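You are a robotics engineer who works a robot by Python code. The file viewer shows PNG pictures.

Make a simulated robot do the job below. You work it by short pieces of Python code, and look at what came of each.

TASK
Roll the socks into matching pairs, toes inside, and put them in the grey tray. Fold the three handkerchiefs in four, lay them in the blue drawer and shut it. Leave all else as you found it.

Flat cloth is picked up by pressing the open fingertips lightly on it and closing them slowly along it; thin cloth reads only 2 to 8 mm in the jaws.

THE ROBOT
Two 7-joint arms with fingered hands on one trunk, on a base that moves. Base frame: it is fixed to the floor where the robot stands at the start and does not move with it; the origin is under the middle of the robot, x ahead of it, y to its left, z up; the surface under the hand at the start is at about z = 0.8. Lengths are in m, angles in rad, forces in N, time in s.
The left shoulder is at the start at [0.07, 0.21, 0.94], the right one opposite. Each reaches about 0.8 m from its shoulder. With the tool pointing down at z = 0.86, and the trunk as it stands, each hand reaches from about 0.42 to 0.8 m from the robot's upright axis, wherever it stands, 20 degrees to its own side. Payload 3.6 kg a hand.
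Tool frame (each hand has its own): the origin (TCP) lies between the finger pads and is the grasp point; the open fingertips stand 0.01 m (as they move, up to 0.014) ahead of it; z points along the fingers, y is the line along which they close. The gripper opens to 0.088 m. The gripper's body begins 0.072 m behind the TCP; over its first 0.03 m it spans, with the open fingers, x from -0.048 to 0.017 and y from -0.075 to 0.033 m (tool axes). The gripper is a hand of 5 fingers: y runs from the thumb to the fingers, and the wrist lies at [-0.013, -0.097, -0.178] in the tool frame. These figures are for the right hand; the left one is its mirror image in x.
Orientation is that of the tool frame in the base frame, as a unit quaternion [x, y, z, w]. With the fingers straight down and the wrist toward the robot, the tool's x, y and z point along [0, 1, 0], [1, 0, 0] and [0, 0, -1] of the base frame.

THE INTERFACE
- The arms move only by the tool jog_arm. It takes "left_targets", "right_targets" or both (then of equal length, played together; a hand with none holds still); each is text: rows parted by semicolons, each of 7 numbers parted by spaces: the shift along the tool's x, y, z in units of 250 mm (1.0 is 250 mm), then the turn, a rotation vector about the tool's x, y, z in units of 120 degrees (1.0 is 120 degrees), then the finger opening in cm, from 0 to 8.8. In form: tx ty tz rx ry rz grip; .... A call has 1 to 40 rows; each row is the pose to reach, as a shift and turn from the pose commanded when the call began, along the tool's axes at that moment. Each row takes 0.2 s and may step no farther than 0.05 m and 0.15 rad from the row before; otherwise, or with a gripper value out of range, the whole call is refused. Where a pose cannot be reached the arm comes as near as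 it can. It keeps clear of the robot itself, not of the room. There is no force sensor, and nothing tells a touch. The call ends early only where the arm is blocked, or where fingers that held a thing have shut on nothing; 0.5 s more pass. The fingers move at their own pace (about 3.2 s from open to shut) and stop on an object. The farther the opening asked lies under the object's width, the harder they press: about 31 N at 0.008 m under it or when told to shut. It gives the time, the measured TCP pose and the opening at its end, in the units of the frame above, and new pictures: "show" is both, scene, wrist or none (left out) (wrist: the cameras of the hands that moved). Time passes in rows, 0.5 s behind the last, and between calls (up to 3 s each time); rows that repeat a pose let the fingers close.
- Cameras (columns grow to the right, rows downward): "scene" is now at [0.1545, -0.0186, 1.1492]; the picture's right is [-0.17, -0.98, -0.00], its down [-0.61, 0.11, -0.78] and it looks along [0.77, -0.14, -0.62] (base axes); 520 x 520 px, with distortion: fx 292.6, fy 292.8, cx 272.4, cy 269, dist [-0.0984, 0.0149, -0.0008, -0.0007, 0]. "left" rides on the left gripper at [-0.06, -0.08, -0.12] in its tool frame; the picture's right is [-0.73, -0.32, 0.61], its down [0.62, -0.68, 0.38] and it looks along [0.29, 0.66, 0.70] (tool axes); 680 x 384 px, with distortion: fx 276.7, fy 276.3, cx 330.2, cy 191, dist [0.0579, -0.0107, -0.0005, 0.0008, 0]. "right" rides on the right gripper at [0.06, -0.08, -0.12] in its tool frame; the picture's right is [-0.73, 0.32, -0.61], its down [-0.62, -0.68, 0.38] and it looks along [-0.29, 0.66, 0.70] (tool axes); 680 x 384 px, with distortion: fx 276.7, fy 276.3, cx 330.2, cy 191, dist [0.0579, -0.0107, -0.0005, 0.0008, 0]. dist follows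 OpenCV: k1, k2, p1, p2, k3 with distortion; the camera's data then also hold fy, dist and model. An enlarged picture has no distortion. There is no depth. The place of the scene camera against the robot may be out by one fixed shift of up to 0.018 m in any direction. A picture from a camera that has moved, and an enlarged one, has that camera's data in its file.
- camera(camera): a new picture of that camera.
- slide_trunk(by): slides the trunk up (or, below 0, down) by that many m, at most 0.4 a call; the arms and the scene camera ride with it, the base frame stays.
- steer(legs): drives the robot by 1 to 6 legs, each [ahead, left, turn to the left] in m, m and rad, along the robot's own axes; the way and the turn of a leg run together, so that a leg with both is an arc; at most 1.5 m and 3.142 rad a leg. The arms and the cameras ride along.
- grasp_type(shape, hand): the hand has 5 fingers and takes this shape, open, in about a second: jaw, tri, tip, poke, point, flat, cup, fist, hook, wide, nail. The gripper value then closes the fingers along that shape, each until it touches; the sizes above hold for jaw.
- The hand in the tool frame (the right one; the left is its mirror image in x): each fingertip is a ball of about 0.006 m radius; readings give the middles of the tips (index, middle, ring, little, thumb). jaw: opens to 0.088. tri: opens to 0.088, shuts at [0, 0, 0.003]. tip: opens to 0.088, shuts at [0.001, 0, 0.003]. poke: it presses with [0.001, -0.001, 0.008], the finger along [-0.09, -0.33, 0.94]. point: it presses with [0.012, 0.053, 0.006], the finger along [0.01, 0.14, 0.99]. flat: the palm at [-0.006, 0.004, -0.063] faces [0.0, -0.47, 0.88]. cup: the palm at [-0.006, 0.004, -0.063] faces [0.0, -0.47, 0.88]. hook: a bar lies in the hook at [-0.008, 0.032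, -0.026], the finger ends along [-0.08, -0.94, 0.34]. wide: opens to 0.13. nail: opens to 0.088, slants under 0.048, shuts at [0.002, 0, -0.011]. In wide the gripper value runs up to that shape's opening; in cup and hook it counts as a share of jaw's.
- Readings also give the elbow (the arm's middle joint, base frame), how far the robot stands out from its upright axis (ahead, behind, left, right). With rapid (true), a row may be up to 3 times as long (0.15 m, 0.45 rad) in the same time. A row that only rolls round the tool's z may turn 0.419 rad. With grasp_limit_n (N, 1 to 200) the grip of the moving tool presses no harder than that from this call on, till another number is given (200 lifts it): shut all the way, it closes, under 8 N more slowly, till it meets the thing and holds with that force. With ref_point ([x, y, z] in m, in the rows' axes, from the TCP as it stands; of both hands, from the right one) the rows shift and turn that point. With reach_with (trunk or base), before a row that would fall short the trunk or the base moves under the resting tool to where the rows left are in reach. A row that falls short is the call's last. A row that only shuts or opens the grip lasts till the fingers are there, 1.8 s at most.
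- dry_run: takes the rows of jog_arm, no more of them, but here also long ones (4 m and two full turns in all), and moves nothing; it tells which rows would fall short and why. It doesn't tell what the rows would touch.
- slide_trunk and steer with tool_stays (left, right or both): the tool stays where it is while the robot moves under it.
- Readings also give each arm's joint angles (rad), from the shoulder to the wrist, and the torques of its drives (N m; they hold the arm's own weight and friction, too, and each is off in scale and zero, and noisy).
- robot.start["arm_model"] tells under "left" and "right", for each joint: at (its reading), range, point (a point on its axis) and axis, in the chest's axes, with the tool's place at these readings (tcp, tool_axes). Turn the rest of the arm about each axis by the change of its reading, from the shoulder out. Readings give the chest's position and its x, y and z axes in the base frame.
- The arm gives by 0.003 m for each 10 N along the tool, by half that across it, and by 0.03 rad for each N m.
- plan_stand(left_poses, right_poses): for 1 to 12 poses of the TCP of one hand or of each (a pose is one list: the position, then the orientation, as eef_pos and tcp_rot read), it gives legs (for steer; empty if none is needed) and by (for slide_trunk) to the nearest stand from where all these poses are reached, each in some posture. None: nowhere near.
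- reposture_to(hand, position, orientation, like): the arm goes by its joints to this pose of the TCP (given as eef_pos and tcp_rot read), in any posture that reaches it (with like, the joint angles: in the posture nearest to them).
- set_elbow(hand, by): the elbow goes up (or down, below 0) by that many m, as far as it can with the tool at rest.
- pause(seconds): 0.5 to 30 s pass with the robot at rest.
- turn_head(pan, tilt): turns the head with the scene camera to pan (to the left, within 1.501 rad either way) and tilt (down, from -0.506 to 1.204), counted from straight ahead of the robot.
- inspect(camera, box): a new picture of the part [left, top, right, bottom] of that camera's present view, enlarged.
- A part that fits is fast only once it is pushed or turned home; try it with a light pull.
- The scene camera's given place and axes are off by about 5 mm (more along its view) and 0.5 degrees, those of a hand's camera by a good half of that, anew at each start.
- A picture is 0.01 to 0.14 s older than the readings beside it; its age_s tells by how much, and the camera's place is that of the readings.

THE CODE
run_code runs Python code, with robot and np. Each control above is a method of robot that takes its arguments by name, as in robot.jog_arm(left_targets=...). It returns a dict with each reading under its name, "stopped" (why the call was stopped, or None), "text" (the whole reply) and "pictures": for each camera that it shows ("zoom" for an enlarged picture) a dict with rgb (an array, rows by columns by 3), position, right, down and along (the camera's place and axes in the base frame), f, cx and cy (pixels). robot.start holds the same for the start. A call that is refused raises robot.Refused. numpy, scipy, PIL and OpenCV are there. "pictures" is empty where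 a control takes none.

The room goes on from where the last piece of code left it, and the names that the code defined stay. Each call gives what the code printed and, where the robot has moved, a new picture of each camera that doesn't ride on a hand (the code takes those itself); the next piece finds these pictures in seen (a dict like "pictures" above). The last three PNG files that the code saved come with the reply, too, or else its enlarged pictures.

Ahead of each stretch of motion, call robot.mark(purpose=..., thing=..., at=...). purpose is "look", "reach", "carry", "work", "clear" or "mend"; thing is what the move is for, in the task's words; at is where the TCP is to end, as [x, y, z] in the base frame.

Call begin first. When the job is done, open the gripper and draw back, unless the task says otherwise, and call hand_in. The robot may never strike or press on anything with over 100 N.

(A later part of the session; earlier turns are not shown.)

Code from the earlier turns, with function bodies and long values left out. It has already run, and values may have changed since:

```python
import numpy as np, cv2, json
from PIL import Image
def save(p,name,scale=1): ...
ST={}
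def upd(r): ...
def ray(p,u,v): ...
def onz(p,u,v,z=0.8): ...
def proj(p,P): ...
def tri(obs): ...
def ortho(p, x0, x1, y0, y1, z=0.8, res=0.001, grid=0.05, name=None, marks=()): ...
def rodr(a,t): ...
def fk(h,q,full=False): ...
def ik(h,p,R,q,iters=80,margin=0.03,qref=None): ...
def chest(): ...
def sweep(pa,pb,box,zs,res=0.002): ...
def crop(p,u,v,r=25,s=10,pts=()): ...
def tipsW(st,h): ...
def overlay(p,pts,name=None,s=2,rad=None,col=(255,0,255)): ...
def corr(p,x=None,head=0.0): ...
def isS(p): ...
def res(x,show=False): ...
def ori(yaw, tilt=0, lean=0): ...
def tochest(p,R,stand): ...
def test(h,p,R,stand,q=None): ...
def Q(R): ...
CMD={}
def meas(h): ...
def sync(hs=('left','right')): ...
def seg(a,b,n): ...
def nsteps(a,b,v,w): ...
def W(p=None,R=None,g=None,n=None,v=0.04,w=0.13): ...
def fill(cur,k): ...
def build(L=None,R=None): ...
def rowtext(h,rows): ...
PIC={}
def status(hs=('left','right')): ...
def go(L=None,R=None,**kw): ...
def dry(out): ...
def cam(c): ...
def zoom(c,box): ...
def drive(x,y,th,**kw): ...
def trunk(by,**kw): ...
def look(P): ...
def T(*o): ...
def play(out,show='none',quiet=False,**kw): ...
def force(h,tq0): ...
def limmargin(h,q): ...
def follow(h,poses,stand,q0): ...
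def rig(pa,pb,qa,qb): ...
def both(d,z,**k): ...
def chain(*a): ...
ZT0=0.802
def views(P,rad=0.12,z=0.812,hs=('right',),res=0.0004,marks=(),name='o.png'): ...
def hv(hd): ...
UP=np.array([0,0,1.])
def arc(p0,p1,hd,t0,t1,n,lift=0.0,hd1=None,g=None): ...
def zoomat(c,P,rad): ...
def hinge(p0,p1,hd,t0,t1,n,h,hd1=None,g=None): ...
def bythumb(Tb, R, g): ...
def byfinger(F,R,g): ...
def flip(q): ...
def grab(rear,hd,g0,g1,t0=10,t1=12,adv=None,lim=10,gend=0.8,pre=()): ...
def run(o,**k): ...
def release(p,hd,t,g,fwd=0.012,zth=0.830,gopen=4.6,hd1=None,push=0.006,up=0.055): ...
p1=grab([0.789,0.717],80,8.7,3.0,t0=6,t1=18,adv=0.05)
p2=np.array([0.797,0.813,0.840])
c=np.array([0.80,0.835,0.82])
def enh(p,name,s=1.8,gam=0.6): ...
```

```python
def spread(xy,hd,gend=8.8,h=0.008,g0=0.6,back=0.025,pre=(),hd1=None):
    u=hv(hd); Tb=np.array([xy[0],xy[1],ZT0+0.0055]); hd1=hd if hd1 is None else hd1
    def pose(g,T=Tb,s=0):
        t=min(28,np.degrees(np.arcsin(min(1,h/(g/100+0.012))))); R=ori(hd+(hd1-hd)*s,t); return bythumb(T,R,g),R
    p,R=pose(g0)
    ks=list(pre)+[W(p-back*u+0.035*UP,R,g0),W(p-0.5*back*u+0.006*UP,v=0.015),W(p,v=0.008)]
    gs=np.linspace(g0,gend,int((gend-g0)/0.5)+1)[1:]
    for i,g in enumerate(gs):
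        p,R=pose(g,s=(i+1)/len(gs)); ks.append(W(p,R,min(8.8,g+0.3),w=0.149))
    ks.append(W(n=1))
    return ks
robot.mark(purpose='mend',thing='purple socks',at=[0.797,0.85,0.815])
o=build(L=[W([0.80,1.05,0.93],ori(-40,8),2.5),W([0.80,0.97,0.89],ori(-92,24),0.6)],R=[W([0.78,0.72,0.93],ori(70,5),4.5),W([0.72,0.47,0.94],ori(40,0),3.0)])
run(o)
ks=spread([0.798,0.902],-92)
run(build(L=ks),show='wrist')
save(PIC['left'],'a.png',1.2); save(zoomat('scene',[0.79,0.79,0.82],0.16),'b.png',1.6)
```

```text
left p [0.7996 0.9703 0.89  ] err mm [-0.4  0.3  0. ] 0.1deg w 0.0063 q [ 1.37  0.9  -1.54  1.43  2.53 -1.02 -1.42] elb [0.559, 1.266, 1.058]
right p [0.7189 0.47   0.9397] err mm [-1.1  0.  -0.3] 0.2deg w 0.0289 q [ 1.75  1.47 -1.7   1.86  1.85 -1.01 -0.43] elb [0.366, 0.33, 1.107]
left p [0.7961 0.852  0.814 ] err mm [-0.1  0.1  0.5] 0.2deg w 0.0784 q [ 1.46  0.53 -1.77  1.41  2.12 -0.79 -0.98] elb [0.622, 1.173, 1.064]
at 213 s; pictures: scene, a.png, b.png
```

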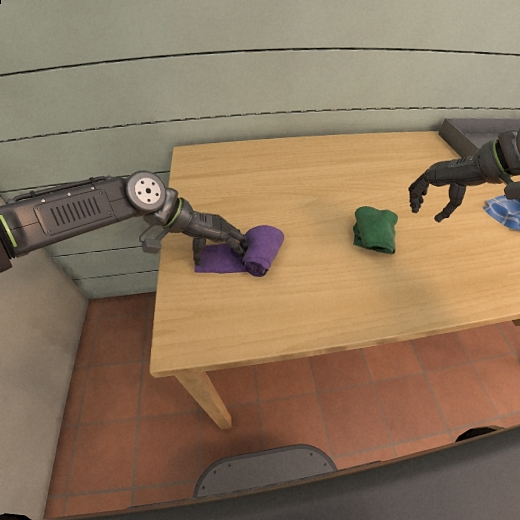

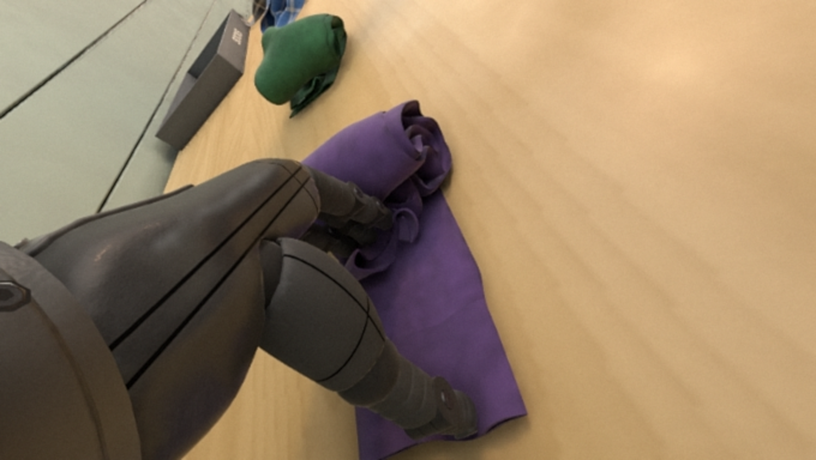

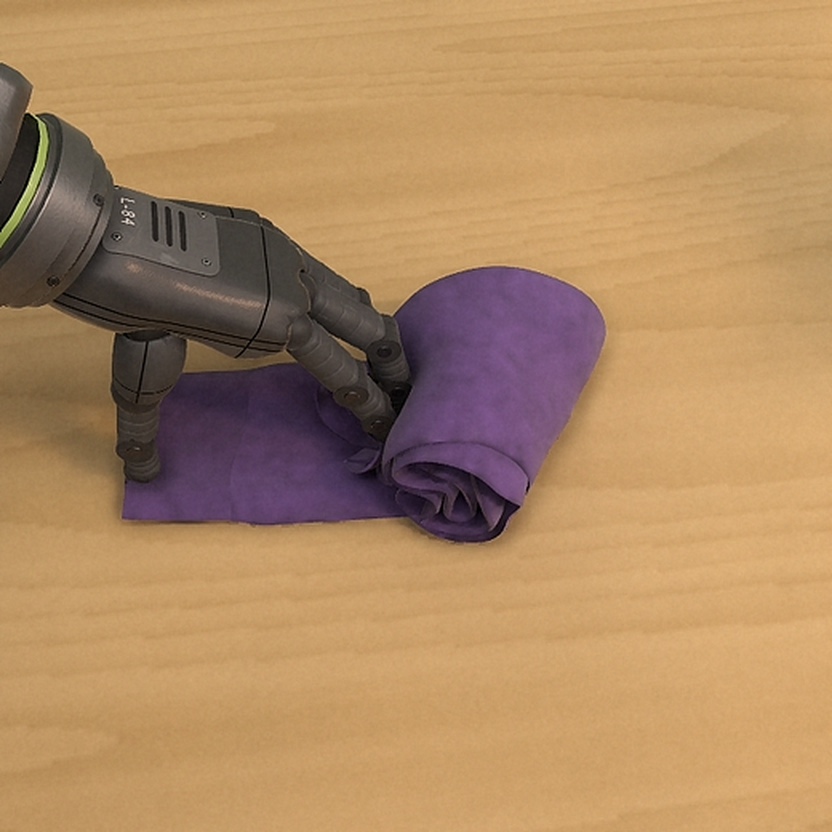

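```python
enh(zoomat('scene',[0.79,0.81,0.82],0.07),'a.png',1.6,0.7)
enh(zoomat('left',[0.79,0.815,0.815],0.06),'b.png',1.5,0.7)
print(tipsW(ST,'left'))
```

```text
[[0.789  0.8028 0.8161]
 [0.804  0.8021 0.8147]
 [0.8173 0.7998 0.8175]
 [0.8312 0.8031 0.8337]
 [0.7977 0.9019 0.8085]]
at 216 s; pictures: a.png, b.png
```

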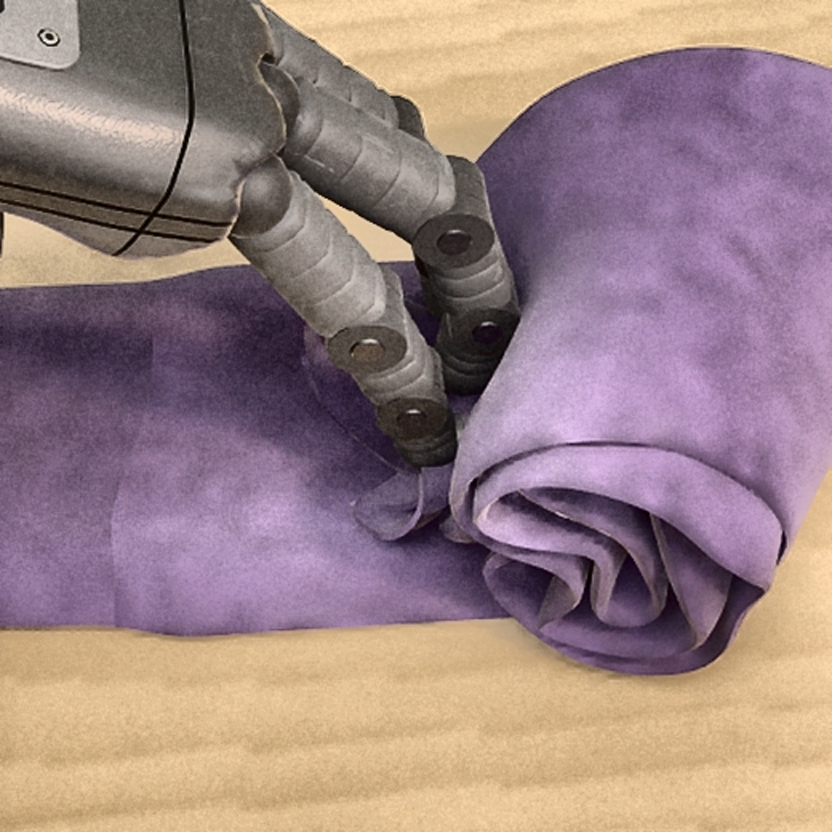

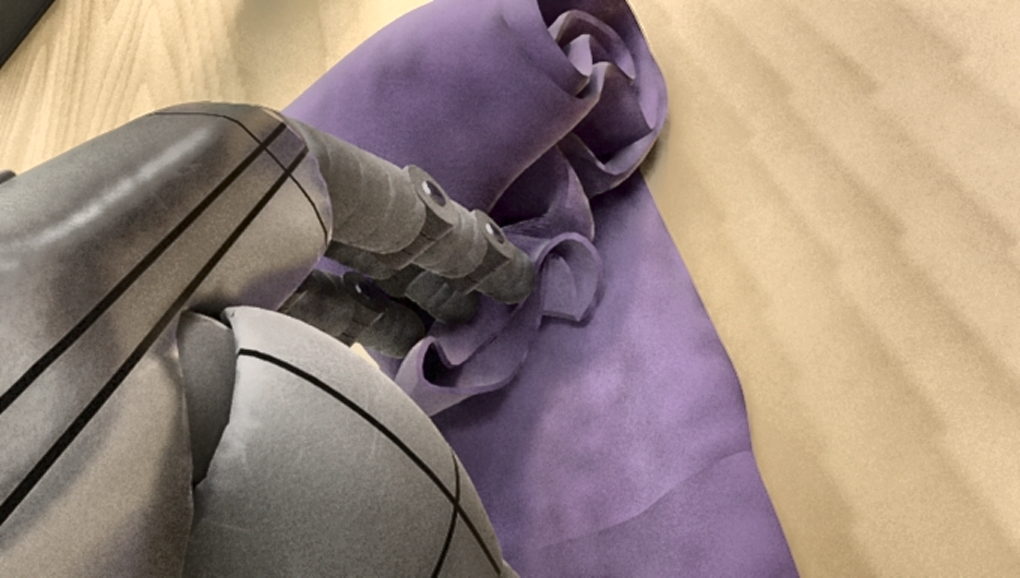

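```python
hd=-92; u=hv(hd); Tb=np.array([0.798,0.902,ZT0+0.0055])
ks=[]
for g in np.linspace(8.5,0.8,16):
    t=min(20,np.degrees(np.arcsin(min(1,0.0045/(g/100+0.012))))); R=ori(hd,t); ks.append(W(bythumb(Tb,R,g),R,max(0.5,g-0.2),w=0.149))
ks.append(W(n=1))
run(build(L=ks),show='wrist')
save(PIC['left'],'a.png',1.5); save(zoomat('scene',[0.79,0.83,0.82],0.13),'b.png',1.6)
```

```text
left p [0.7977 0.8925 0.8126] err mm [0.  0.3 0.8] 0.2deg w 0.0056 q [ 1.35  0.67 -1.66  1.42  2.26 -0.82 -1.22] elb [0.598, 1.212, 1.041]
at 222 s; pictures: scene, a.png, b.png
```

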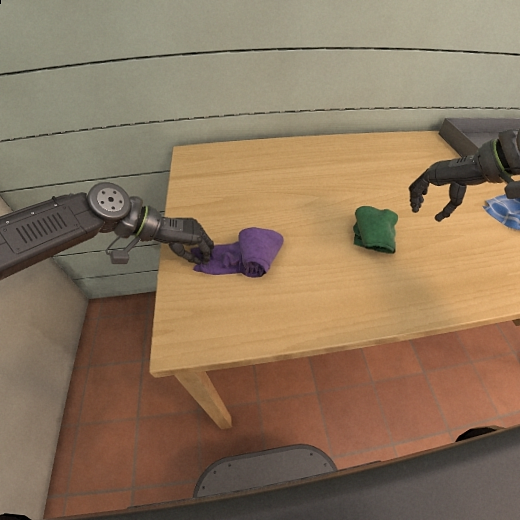

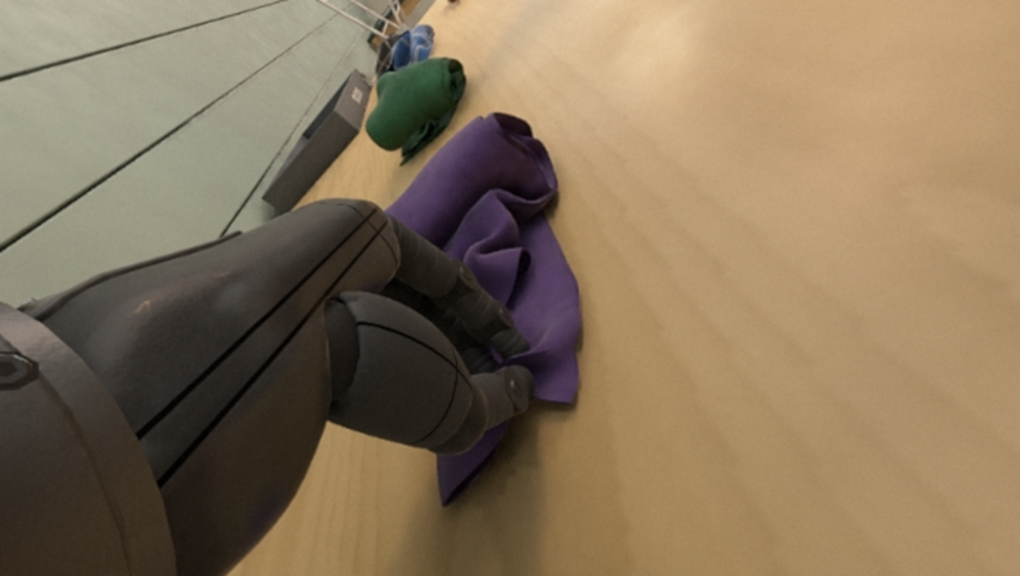

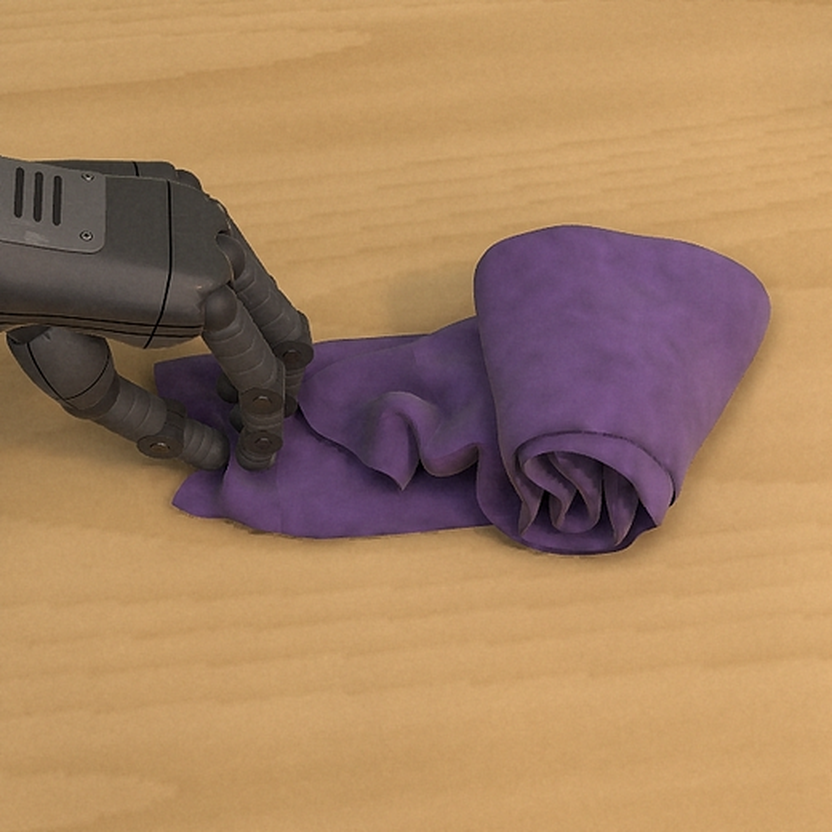

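```python
p,R,g=CMD['left']
pre=[W(p+0.006*hv(-92),g=1.8,n=3),W(p+0.006*hv(-92)+0.025*UP,v=0.015)]
ks=spread([0.800,0.822],-100,pre=pre,h=0.011,back=0.012,hd1=-112)
run(build(L=ks),show='wrist')
save(PIC['left'],'a.png',1.2); save(zoomat('scene',[0.78,0.76,0.82],0.17),'b.png',1.6)
```

```text
left p [0.781  0.7754 0.8169] err mm [-0.3 -0.3  1.9] 0.2deg w 0.0784 q [ 1.38  0.26 -1.64  1.12  2.19 -1.07 -1.3 ] elb [0.64, 1.091, 1.041]
at 229 s; pictures: scene, a.png, b.png
```

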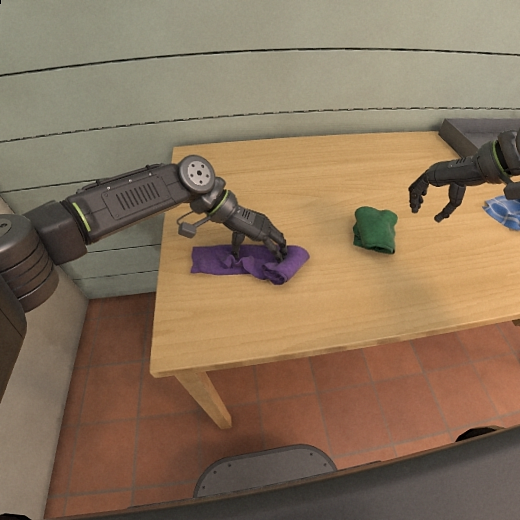

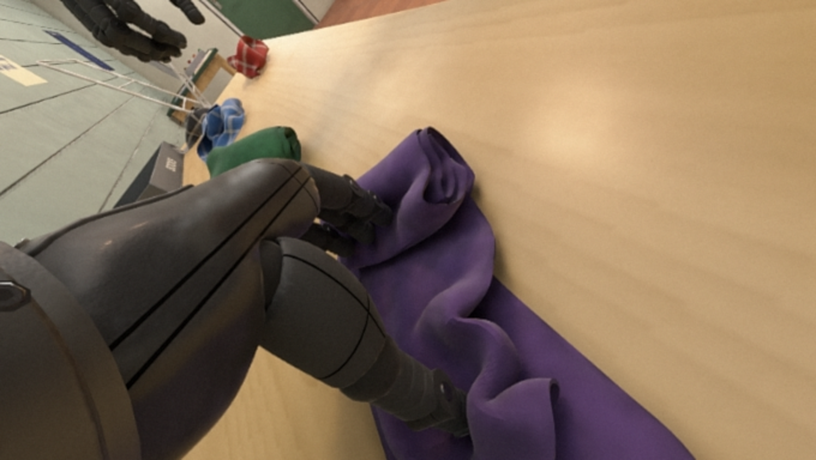

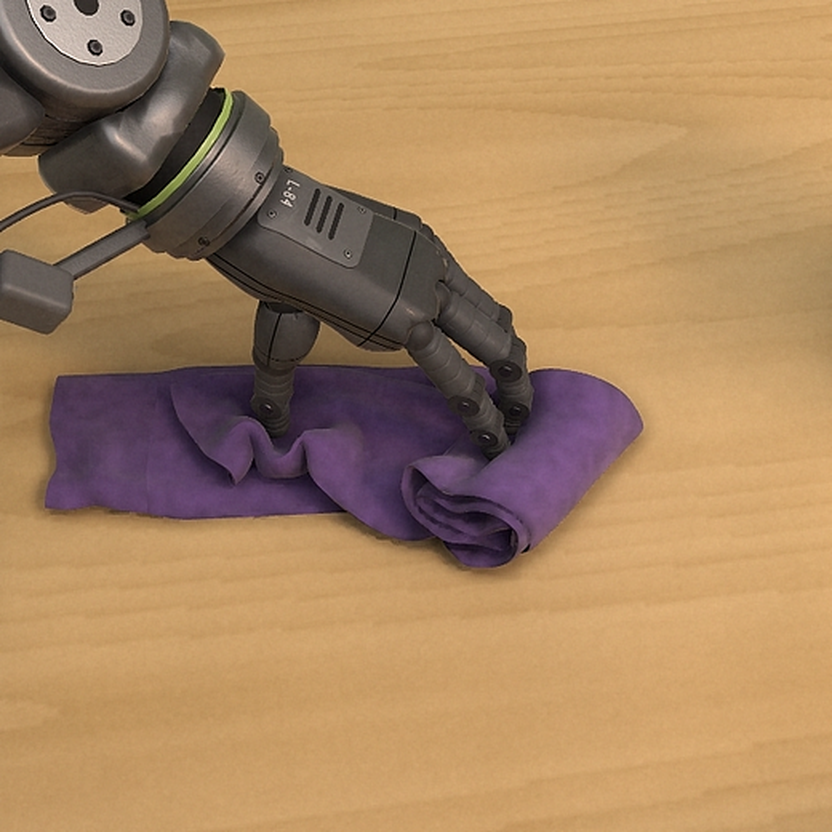

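```python
p,R,g=CMD['left']
run(build(L=[W(p+0.035*UP,v=0.015),W([0.80,0.775,0.875],ori(-122,24),0.6,n=10)]),show='wrist')
save(zoomat('scene',[0.77,0.73,0.82],0.13),'b.png',1.6); ps=views([0.77,0.73,0.81],z=0.812,hs=('left',))
```

```text
left p [0.7999 0.7748 0.8755] err mm [-0.1 -0.2  0.5] 0.4deg w 0.0059 q [ 1.48  0.11 -1.84  0.69  2.82 -1.41 -1.76] elb [0.646, 1.047, 1.066]
at 236 s; pictures: scene, b.png, o.png
```

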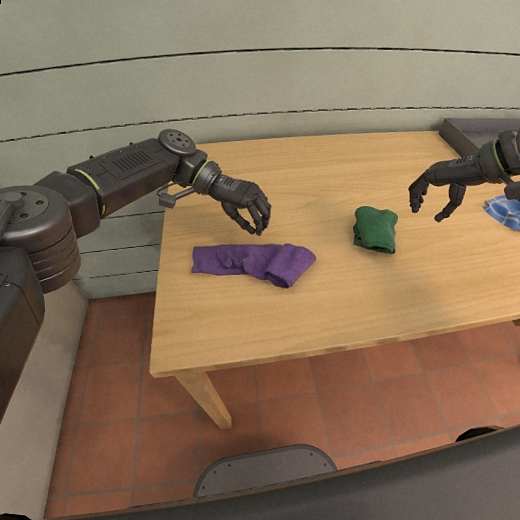

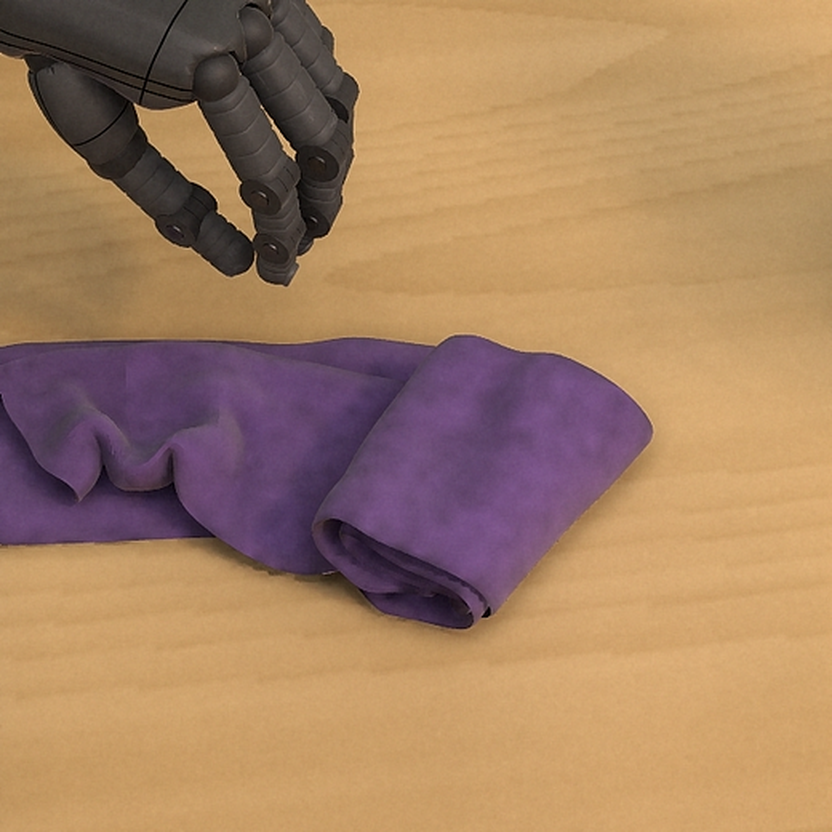

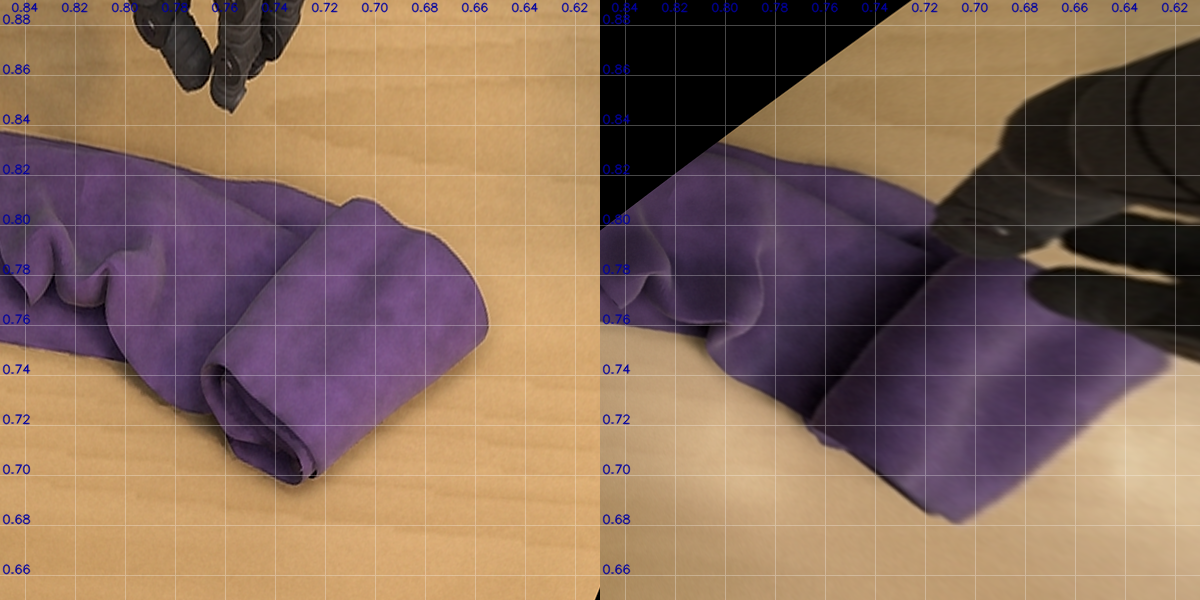

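```python
ps=views([0.78,0.82,0.81],z=0.81,hs=('right',))
enh(zoomat('scene',[0.79,0.83,0.81],0.09),'a.png',1.6,0.7)
```

```text
at 236 s; pictures: o.png, a.png
```

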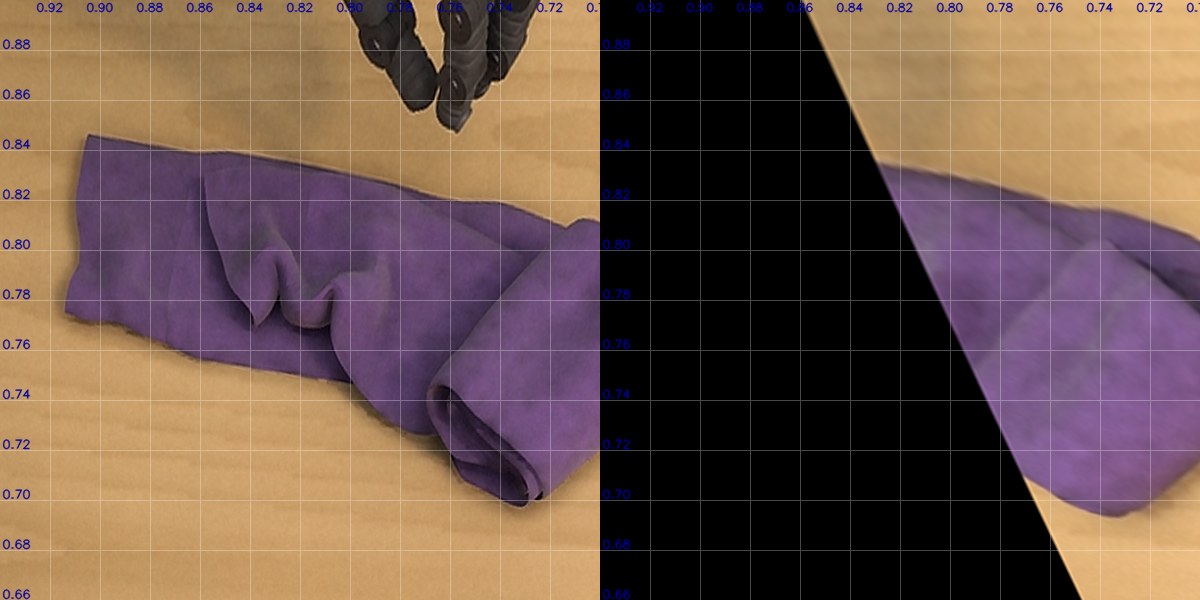

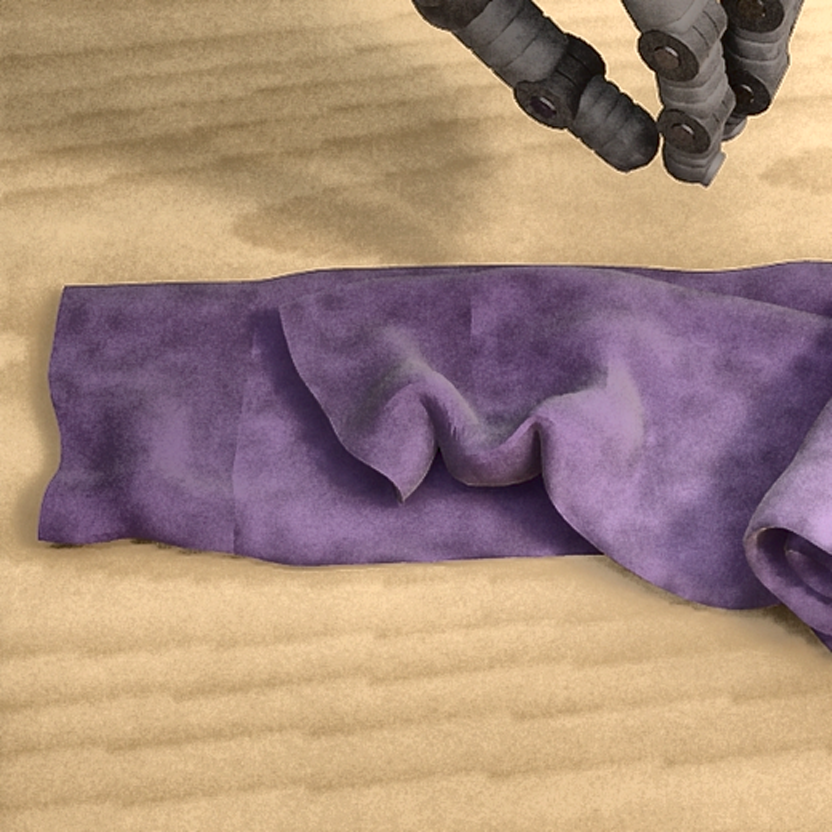

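```python
robot.mark(purpose='mend',thing='purple socks',at=[0.79,0.885,0.81])
run(build(L=[W([0.786,0.833,0.845],ori(-95,4),3.0,n=5),W([0.786,0.833,0.8145],v=0.012),W(g=0,n=7),W([0.787,0.845,0.822],v=0.01),W([0.790,0.886,0.820],v=0.012),W([0.790,0.886,0.8105],v=0.006)]),show='wrist',grasp_limit_n=10)
save(PIC['left'],'a.png',1.2); save(zoomat('scene',[0.78,0.78,0.82],0.16),'b.png',1.6); ps=views([0.77,0.76,0.81],z=0.815,hs=())
```

```text
left p [0.789  0.8865 0.8127] err mm [-1.   0.5  2.2] 0.2deg w 0.0104 q [ 1.53  0.6  -1.89  1.44  2.27 -0.79 -1.15] elb [0.615, 1.192, 1.082]
at 242 s; pictures: scene, a.png, b.png, o.png
```

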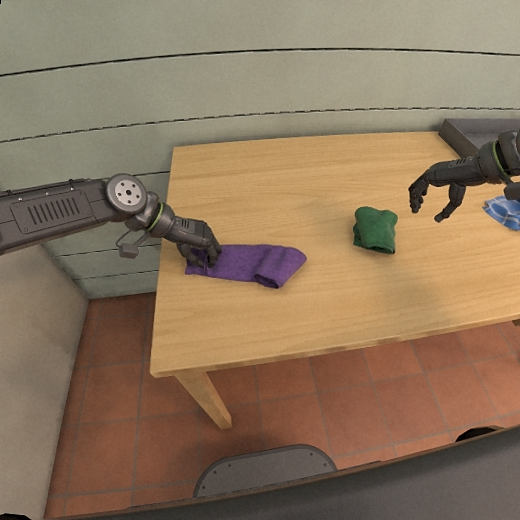

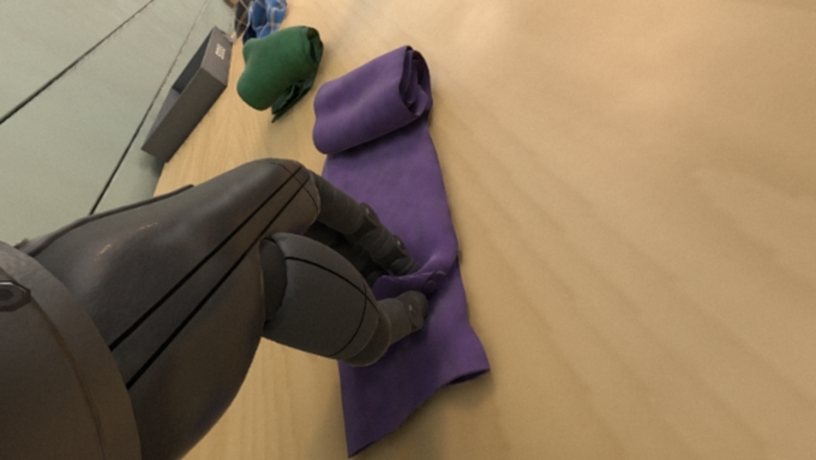

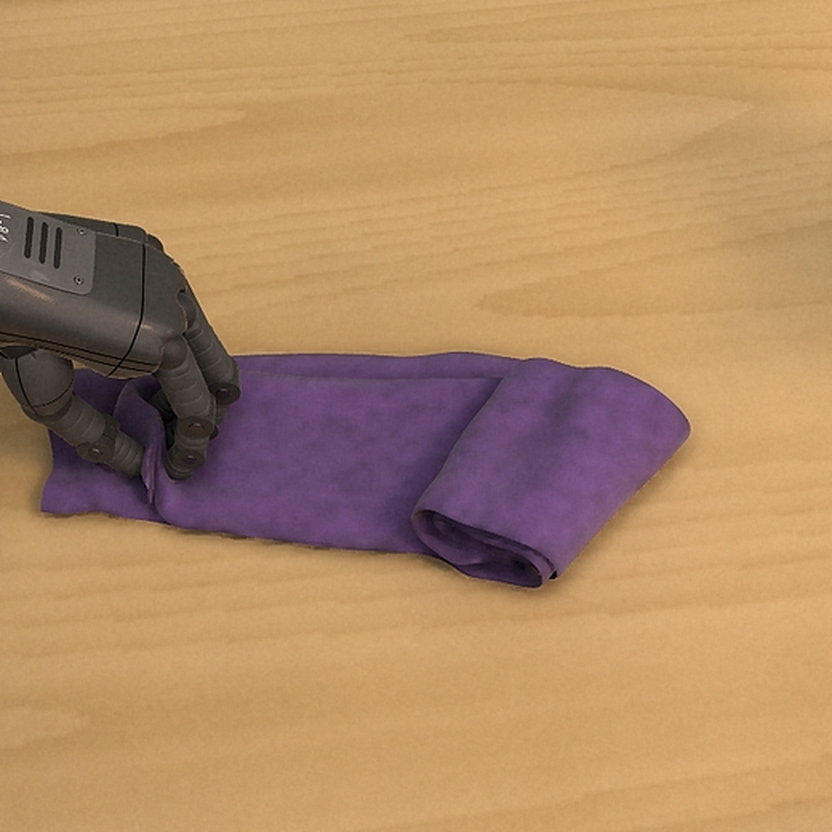

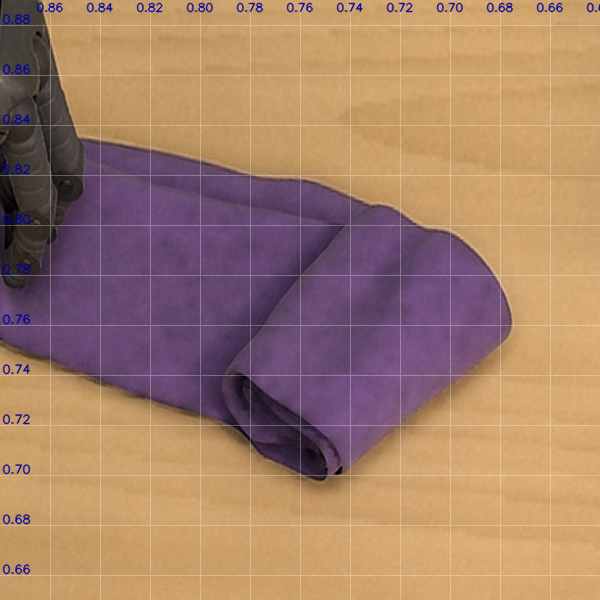

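```python
R_=ori(44,-28); g=8.8
F0=np.array([0.777,0.781,0.8165]); F1=np.array([0.715,0.722,0.8165]); F2=np.array([0.603,0.622,0.815])
lf=hv(44+90)*0.005
robot.mark(purpose='mend',thing='purple socks',at=list(byfinger(F2,R_,g)))
o=build(R=[W(byfinger(F0+lf+0.05*UP,R_,g),R_,g,n=12),W(byfinger(F0+lf,R_,g),v=0.012),W(byfinger(F1+lf,R_,g),v=0.012),W(byfinger(F2+lf,ori(39,-28),g),ori(39,-28),v=0.014),W(byfinger(F2+lf+0.04*UP,ori(39,-20),g),ori(39,-20),v=0.02)])
run(o,show='wrist')
save(zoomat('scene',[0.71,0.72,0.82],0.18),'b.png',1.6); ps=views([0.69,0.69,0.81],z=0.81)
```

```text
right hand would fall short: row 38 (row 38: joint 4 at its end (1 is at the shoulder); short by 0.006 m and 0.017 rad; the last pose is in reach with the trunk moved by 0.05 m; with reach_with the robot looks for a place from which the rows are in reach)
right fingertips at the last pose, as now bent (base frame): [[0.574, 0.612, 0.865], [0.584, 0.602, 0.865], [0.593, 0.591, 0.868], [0.605, 0.585, 0.876], [0.547, 0.584, 0.879]]
Traceback (most recent call last):
  File "code68", line 6, in <module>
    run(o,show='wrist')
    ~~~^^^^^^^^^^^^^^^^
  File "code39", line 3, in run
    if 'every row' not in r['text']: print(r['text']); raise RuntimeError('reach')
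                                                       ^^^^^^^^^^^^^^^^^^^^^^^^^^^
RuntimeError: reach
at 242 s; pictures: scene
```

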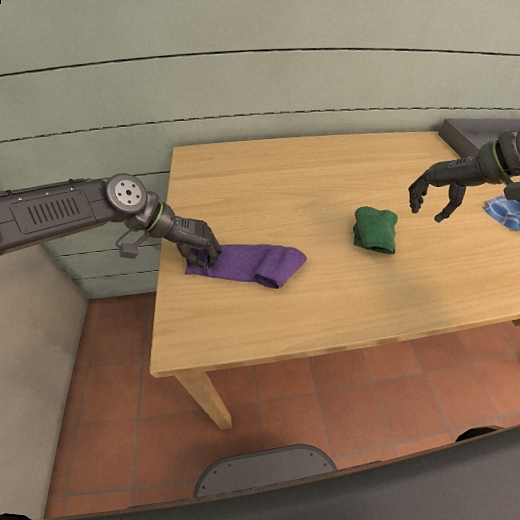

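```python
o=build(R=[W(byfinger(F0+lf+0.05*UP,R_,g),R_,g,n=12),W(byfinger(F0+lf,R_,g),v=0.012),W(byfinger(F1+lf,R_,g),v=0.012),W(byfinger(F2+lf,ori(39,-28),g),ori(39,-28),v=0.014),W(byfinger(F2+lf+0.02*UP,ori(39,-28),g),v=0.02),W([0.64,0.615,0.885],ori(39,-10),5.0)])
run(o,show='wrist')
save(zoomat('scene',[0.71,0.72,0.82],0.18),'b.png',1.6); ps=views([0.69,0.69,0.81],z=0.81)
```

```text
right p [0.6395 0.615  0.8847] err mm [-0.5  0.  -0.3] 0.2deg w 0.0511 q [ 1.88  1.31 -2.    2.35  1.37 -0.98  0.37] elb [0.413, 0.341, 1.122]
at 251 s; pictures: scene, b.png, o.png
```

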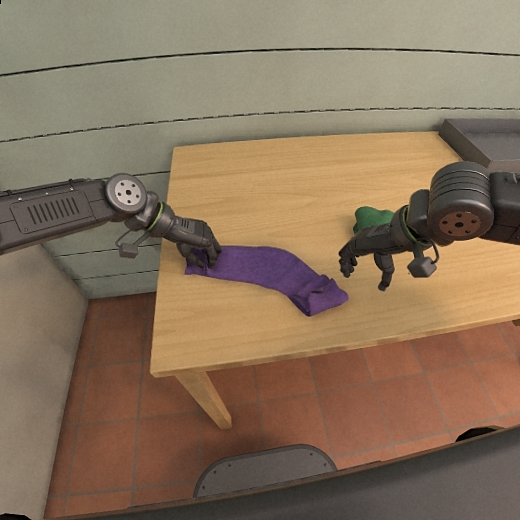

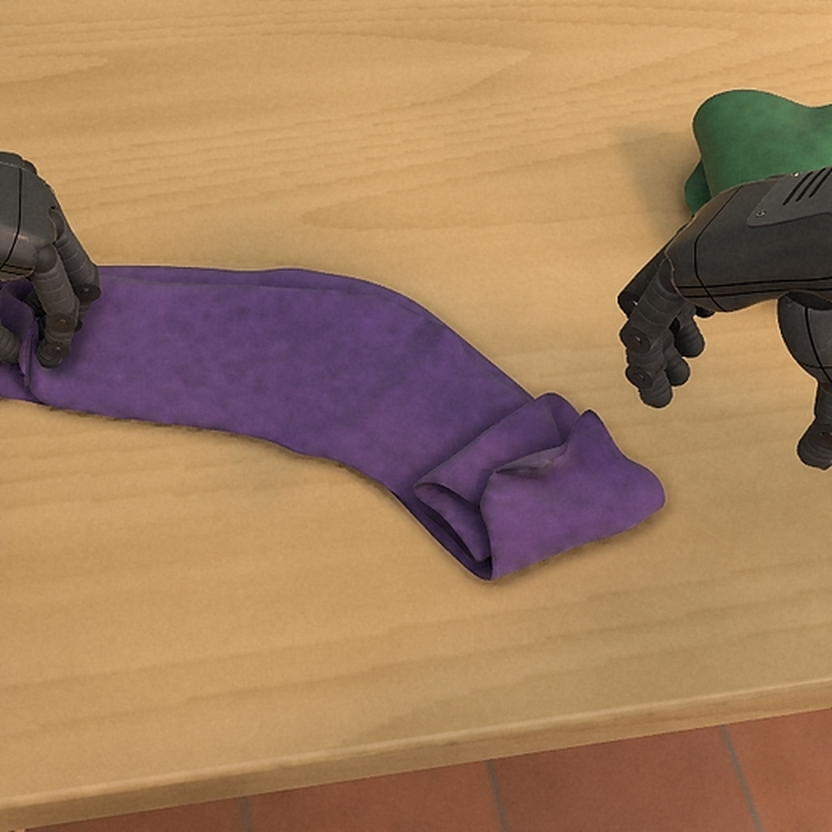

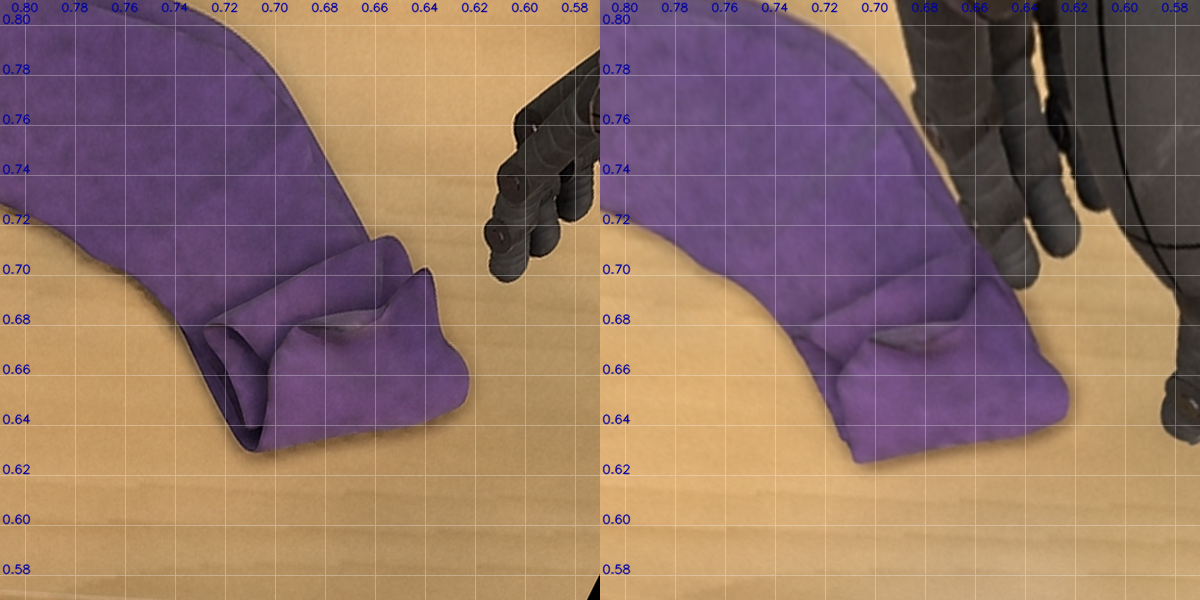

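```python
def curl(rear,hd,d,hf=0.012,g1=1.5,t1=2,lim=10,pre=()):
    # fingers press on top, d ahead of the rear edge; thumb comes along the table, then rises
    u=hv(hd); r0=np.array([rear[0],rear[1],ZT0])
    Tb=r0-0.012*u+0.0055*UP; F=r0+(d+0.006)*u+(hf+0.006)*UP
    def pose(T):
        v=F-T; g=max(0.3,(np.linalg.norm(v)-0.0125)*100); t=np.degrees(np.arctan2(v[2],v@u)); R=ori(hd,t); return bythumb(T,R,g),R,g
    p,R,g=pose(Tb); ks=list(pre)+[W(p+0.035*UP,R,g),W(p,v=0.012)]
    T2=F-(g1/100+0.0125)*(np.cos(np.radians(t1))*u+np.sin(np.radians(t1))*UP)
    N=int((g-g1)/0.45)+1
    for i in range(1,N+1):
        s=i/N; T=Tb+(T2-Tb)*s; T[2]=Tb[2]+(T2[2]-Tb[2])*max(0,(s-0.4)/0.6)
        p,R,gg=pose(T); ks.append(W(p,R,gg-0.15,w=0.149))
    ks.append(W(g=0.5,n=2))
    run(build(R=ks),show='wrist',grasp_limit_n=lim); return p
robot.mark(purpose='work',thing='purple socks',at=[0.70,0.70,0.83])
p1=curl([0.632,0.669],22,0.034,hf=0.008)
save(zoomat('scene',p1,0.08),'a.png',1.4)
p2=p1+0.048*hv(27); p2[2]=0.833
run(build(R=hinge(p1,p2,22,2,-56,9,0.014,hd1=32)),show='wrist')
save(zoom('right',[160,100,420,380]),'b.png',1.2); save(zoomat('scene',p2,0.08),'c.png',1.5)
```

```text
right hand would fall short: row 4, 5 (row 4: joint 4 at its end (1 is at the shoulder); short by 0.016 m and 0.105 rad; another posture of the arm reaches the last pose; with reach_with the robot looks for a place from which the rows are in reach)
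right fingertips at the last pose, as now bent (base frame): [[0.683, 0.695, 0.816], [0.689, 0.682, 0.816], [0.695, 0.67, 0.819], [0.7, 0.658, 0.829], [0.627, 0.667, 0.813]]
Traceback (most recent call last):
  File "code70", line 16, in <module>
    p1=curl([0.632,0.669],22,0.034,hf=0.008)
  File "code70", line 14, in curl
    run(build(R=ks),show='wrist',grasp_limit_n=lim); return p
    ~~~^^^^^^^^^^^^^^^^^^^^^^^^^^^^^^^^^^^^^^^^^^^^
  File "code39", line 3, in run
    if 'every row' not in r['text']: print(r['text']); raise RuntimeError('reach')
                                                       ^^^^^^^^^^^^^^^^^^^^^^^^^^^
RuntimeError: reach
at 251 s; pictures: scene
```

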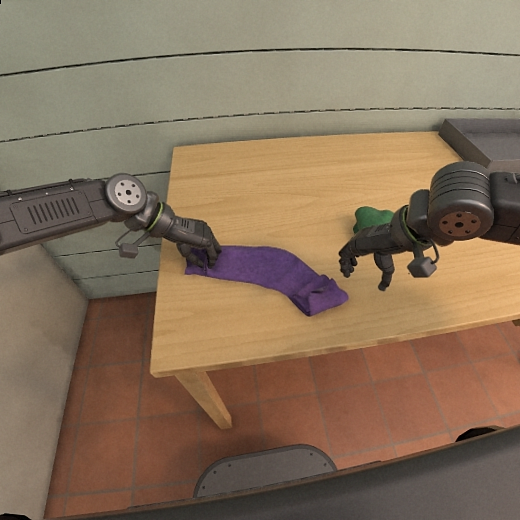

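```python
def curl(rear,hd,d,hf=0.012,g1=1.5,t1=2,lim=10,pre=(),tin=None,hin=0.035):
    u=hv(hd); r0=np.array([rear[0],rear[1],ZT0])
    Tb=r0-0.012*u+0.0055*UP; F=r0+(d+0.006)*u+(hf+0.006)*UP
    def pose(T):
        v=F-T; g=max(0.3,(np.linalg.norm(v)-0.0125)*100); t=np.degrees(np.arctan2(v[2],v@u)); R=ori(hd,t); return bythumb(T,R,g),R,g
    p,R,g=pose(Tb); ks=list(pre)+[W(p+hin*UP,R if tin is None else ori(hd+4,tin),g,n=4),W(p,R,v=0.012)]
    T2=F-(g1/100+0.0125)*(np.cos(np.radians(t1))*u+np.sin(np.radians(t1))*UP)
    N=int((g-g1)/0.45)+1
    for i in range(1,N+1):
        s=i/N; T=Tb+(T2-Tb)*s; T[2]=Tb[2]+(T2[2]-Tb[2])*max(0,(s-0.4)/0.6)
        p,R,gg=pose(T); ks.append(W(p,R,gg-0.15,w=0.149))
    ks.append(W(g=0.5,n=2))
    run(build(R=ks),show='wrist',grasp_limit_n=lim); return p
p1=curl([0.632,0.669],25,0.034,hf=0.007,tin=-4,hin=0.03)
save(zoomat('scene',p1,0.08),'a.png',1.4)
p2=p1+0.048*hv(27); p2[2]=0.833
run(build(R=hinge(p1,p2,25,2,-56,9,0.014,hd1=32)),show='wrist')
save(zoom('right',[160,100,420,380]),'b.png',1.2); save(zoomat('scene',p2,0.08),'c.png',1.5)
```

```text
right p [0.6556 0.6809 0.8169] err mm [-0.4  0.7  0.4] 0.2deg w 0.0126 q [ 1.55  1.1  -2.01  2.41  0.55 -0.92  1.2 ] elb [0.47, 0.365, 1.086]
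right p [0.6983 0.7028 0.8329] err mm [-0.4  0.8 -0.1] 0.2deg w 0.0078 q [ 1.79  0.33 -2.18  1.49  1.99 -1.37  0.37] elb [0.612, 0.544, 1.149]
at 258 s; pictures: scene, a.png, b.png, c.png
```

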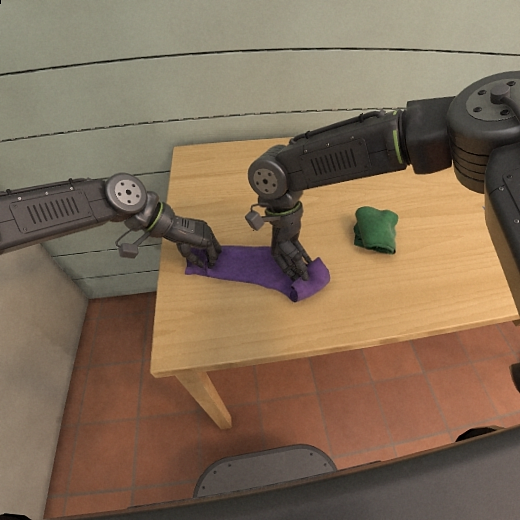

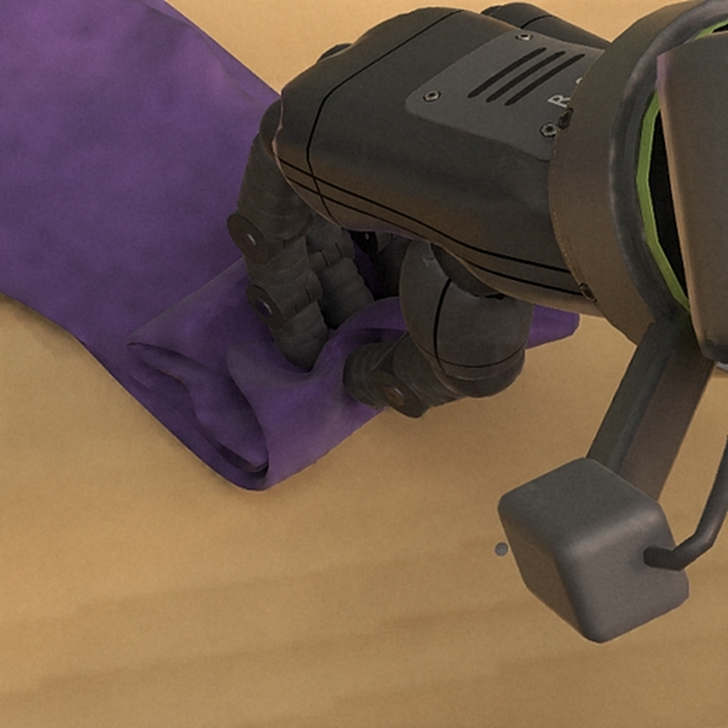

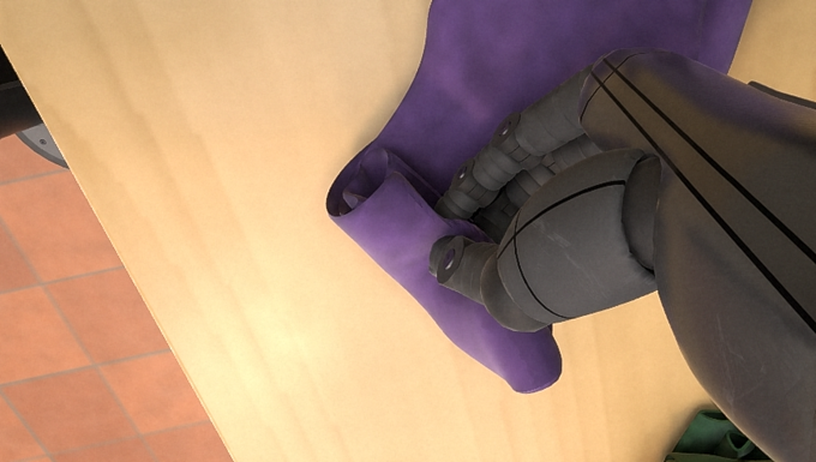

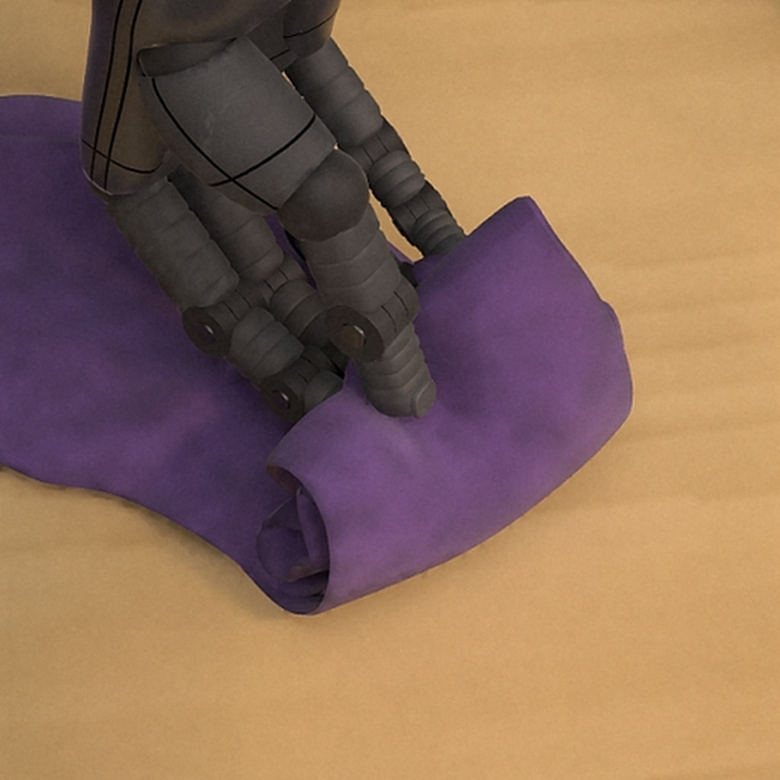

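```python
enh(zoomat('left',p2-0.01*UP,0.07),'a.png',1.3,0.7)
run(build(R=release(p2,32,-56,0.8,fwd=0.016,zth=0.824,hd1=36,gopen=3.0,push=0.0)),show='wrist')
c=np.array([0.70,0.705,0.815])
enh(zoomat('scene',c,0.08),'b.png',1.6,0.7); ps=views([0.72,0.72,0.81],z=0.812)
```

```text
right p [0.7143 0.7143 0.8784] err mm [-0.4  0.1 -0.3] 0.3deg w 0.0411 q [ 1.86  0.95 -2.09  2.24  0.92 -0.7   0.95] elb [0.505, 0.391, 1.143]
at 263 s; pictures: scene, a.png, b.png, o.png
```

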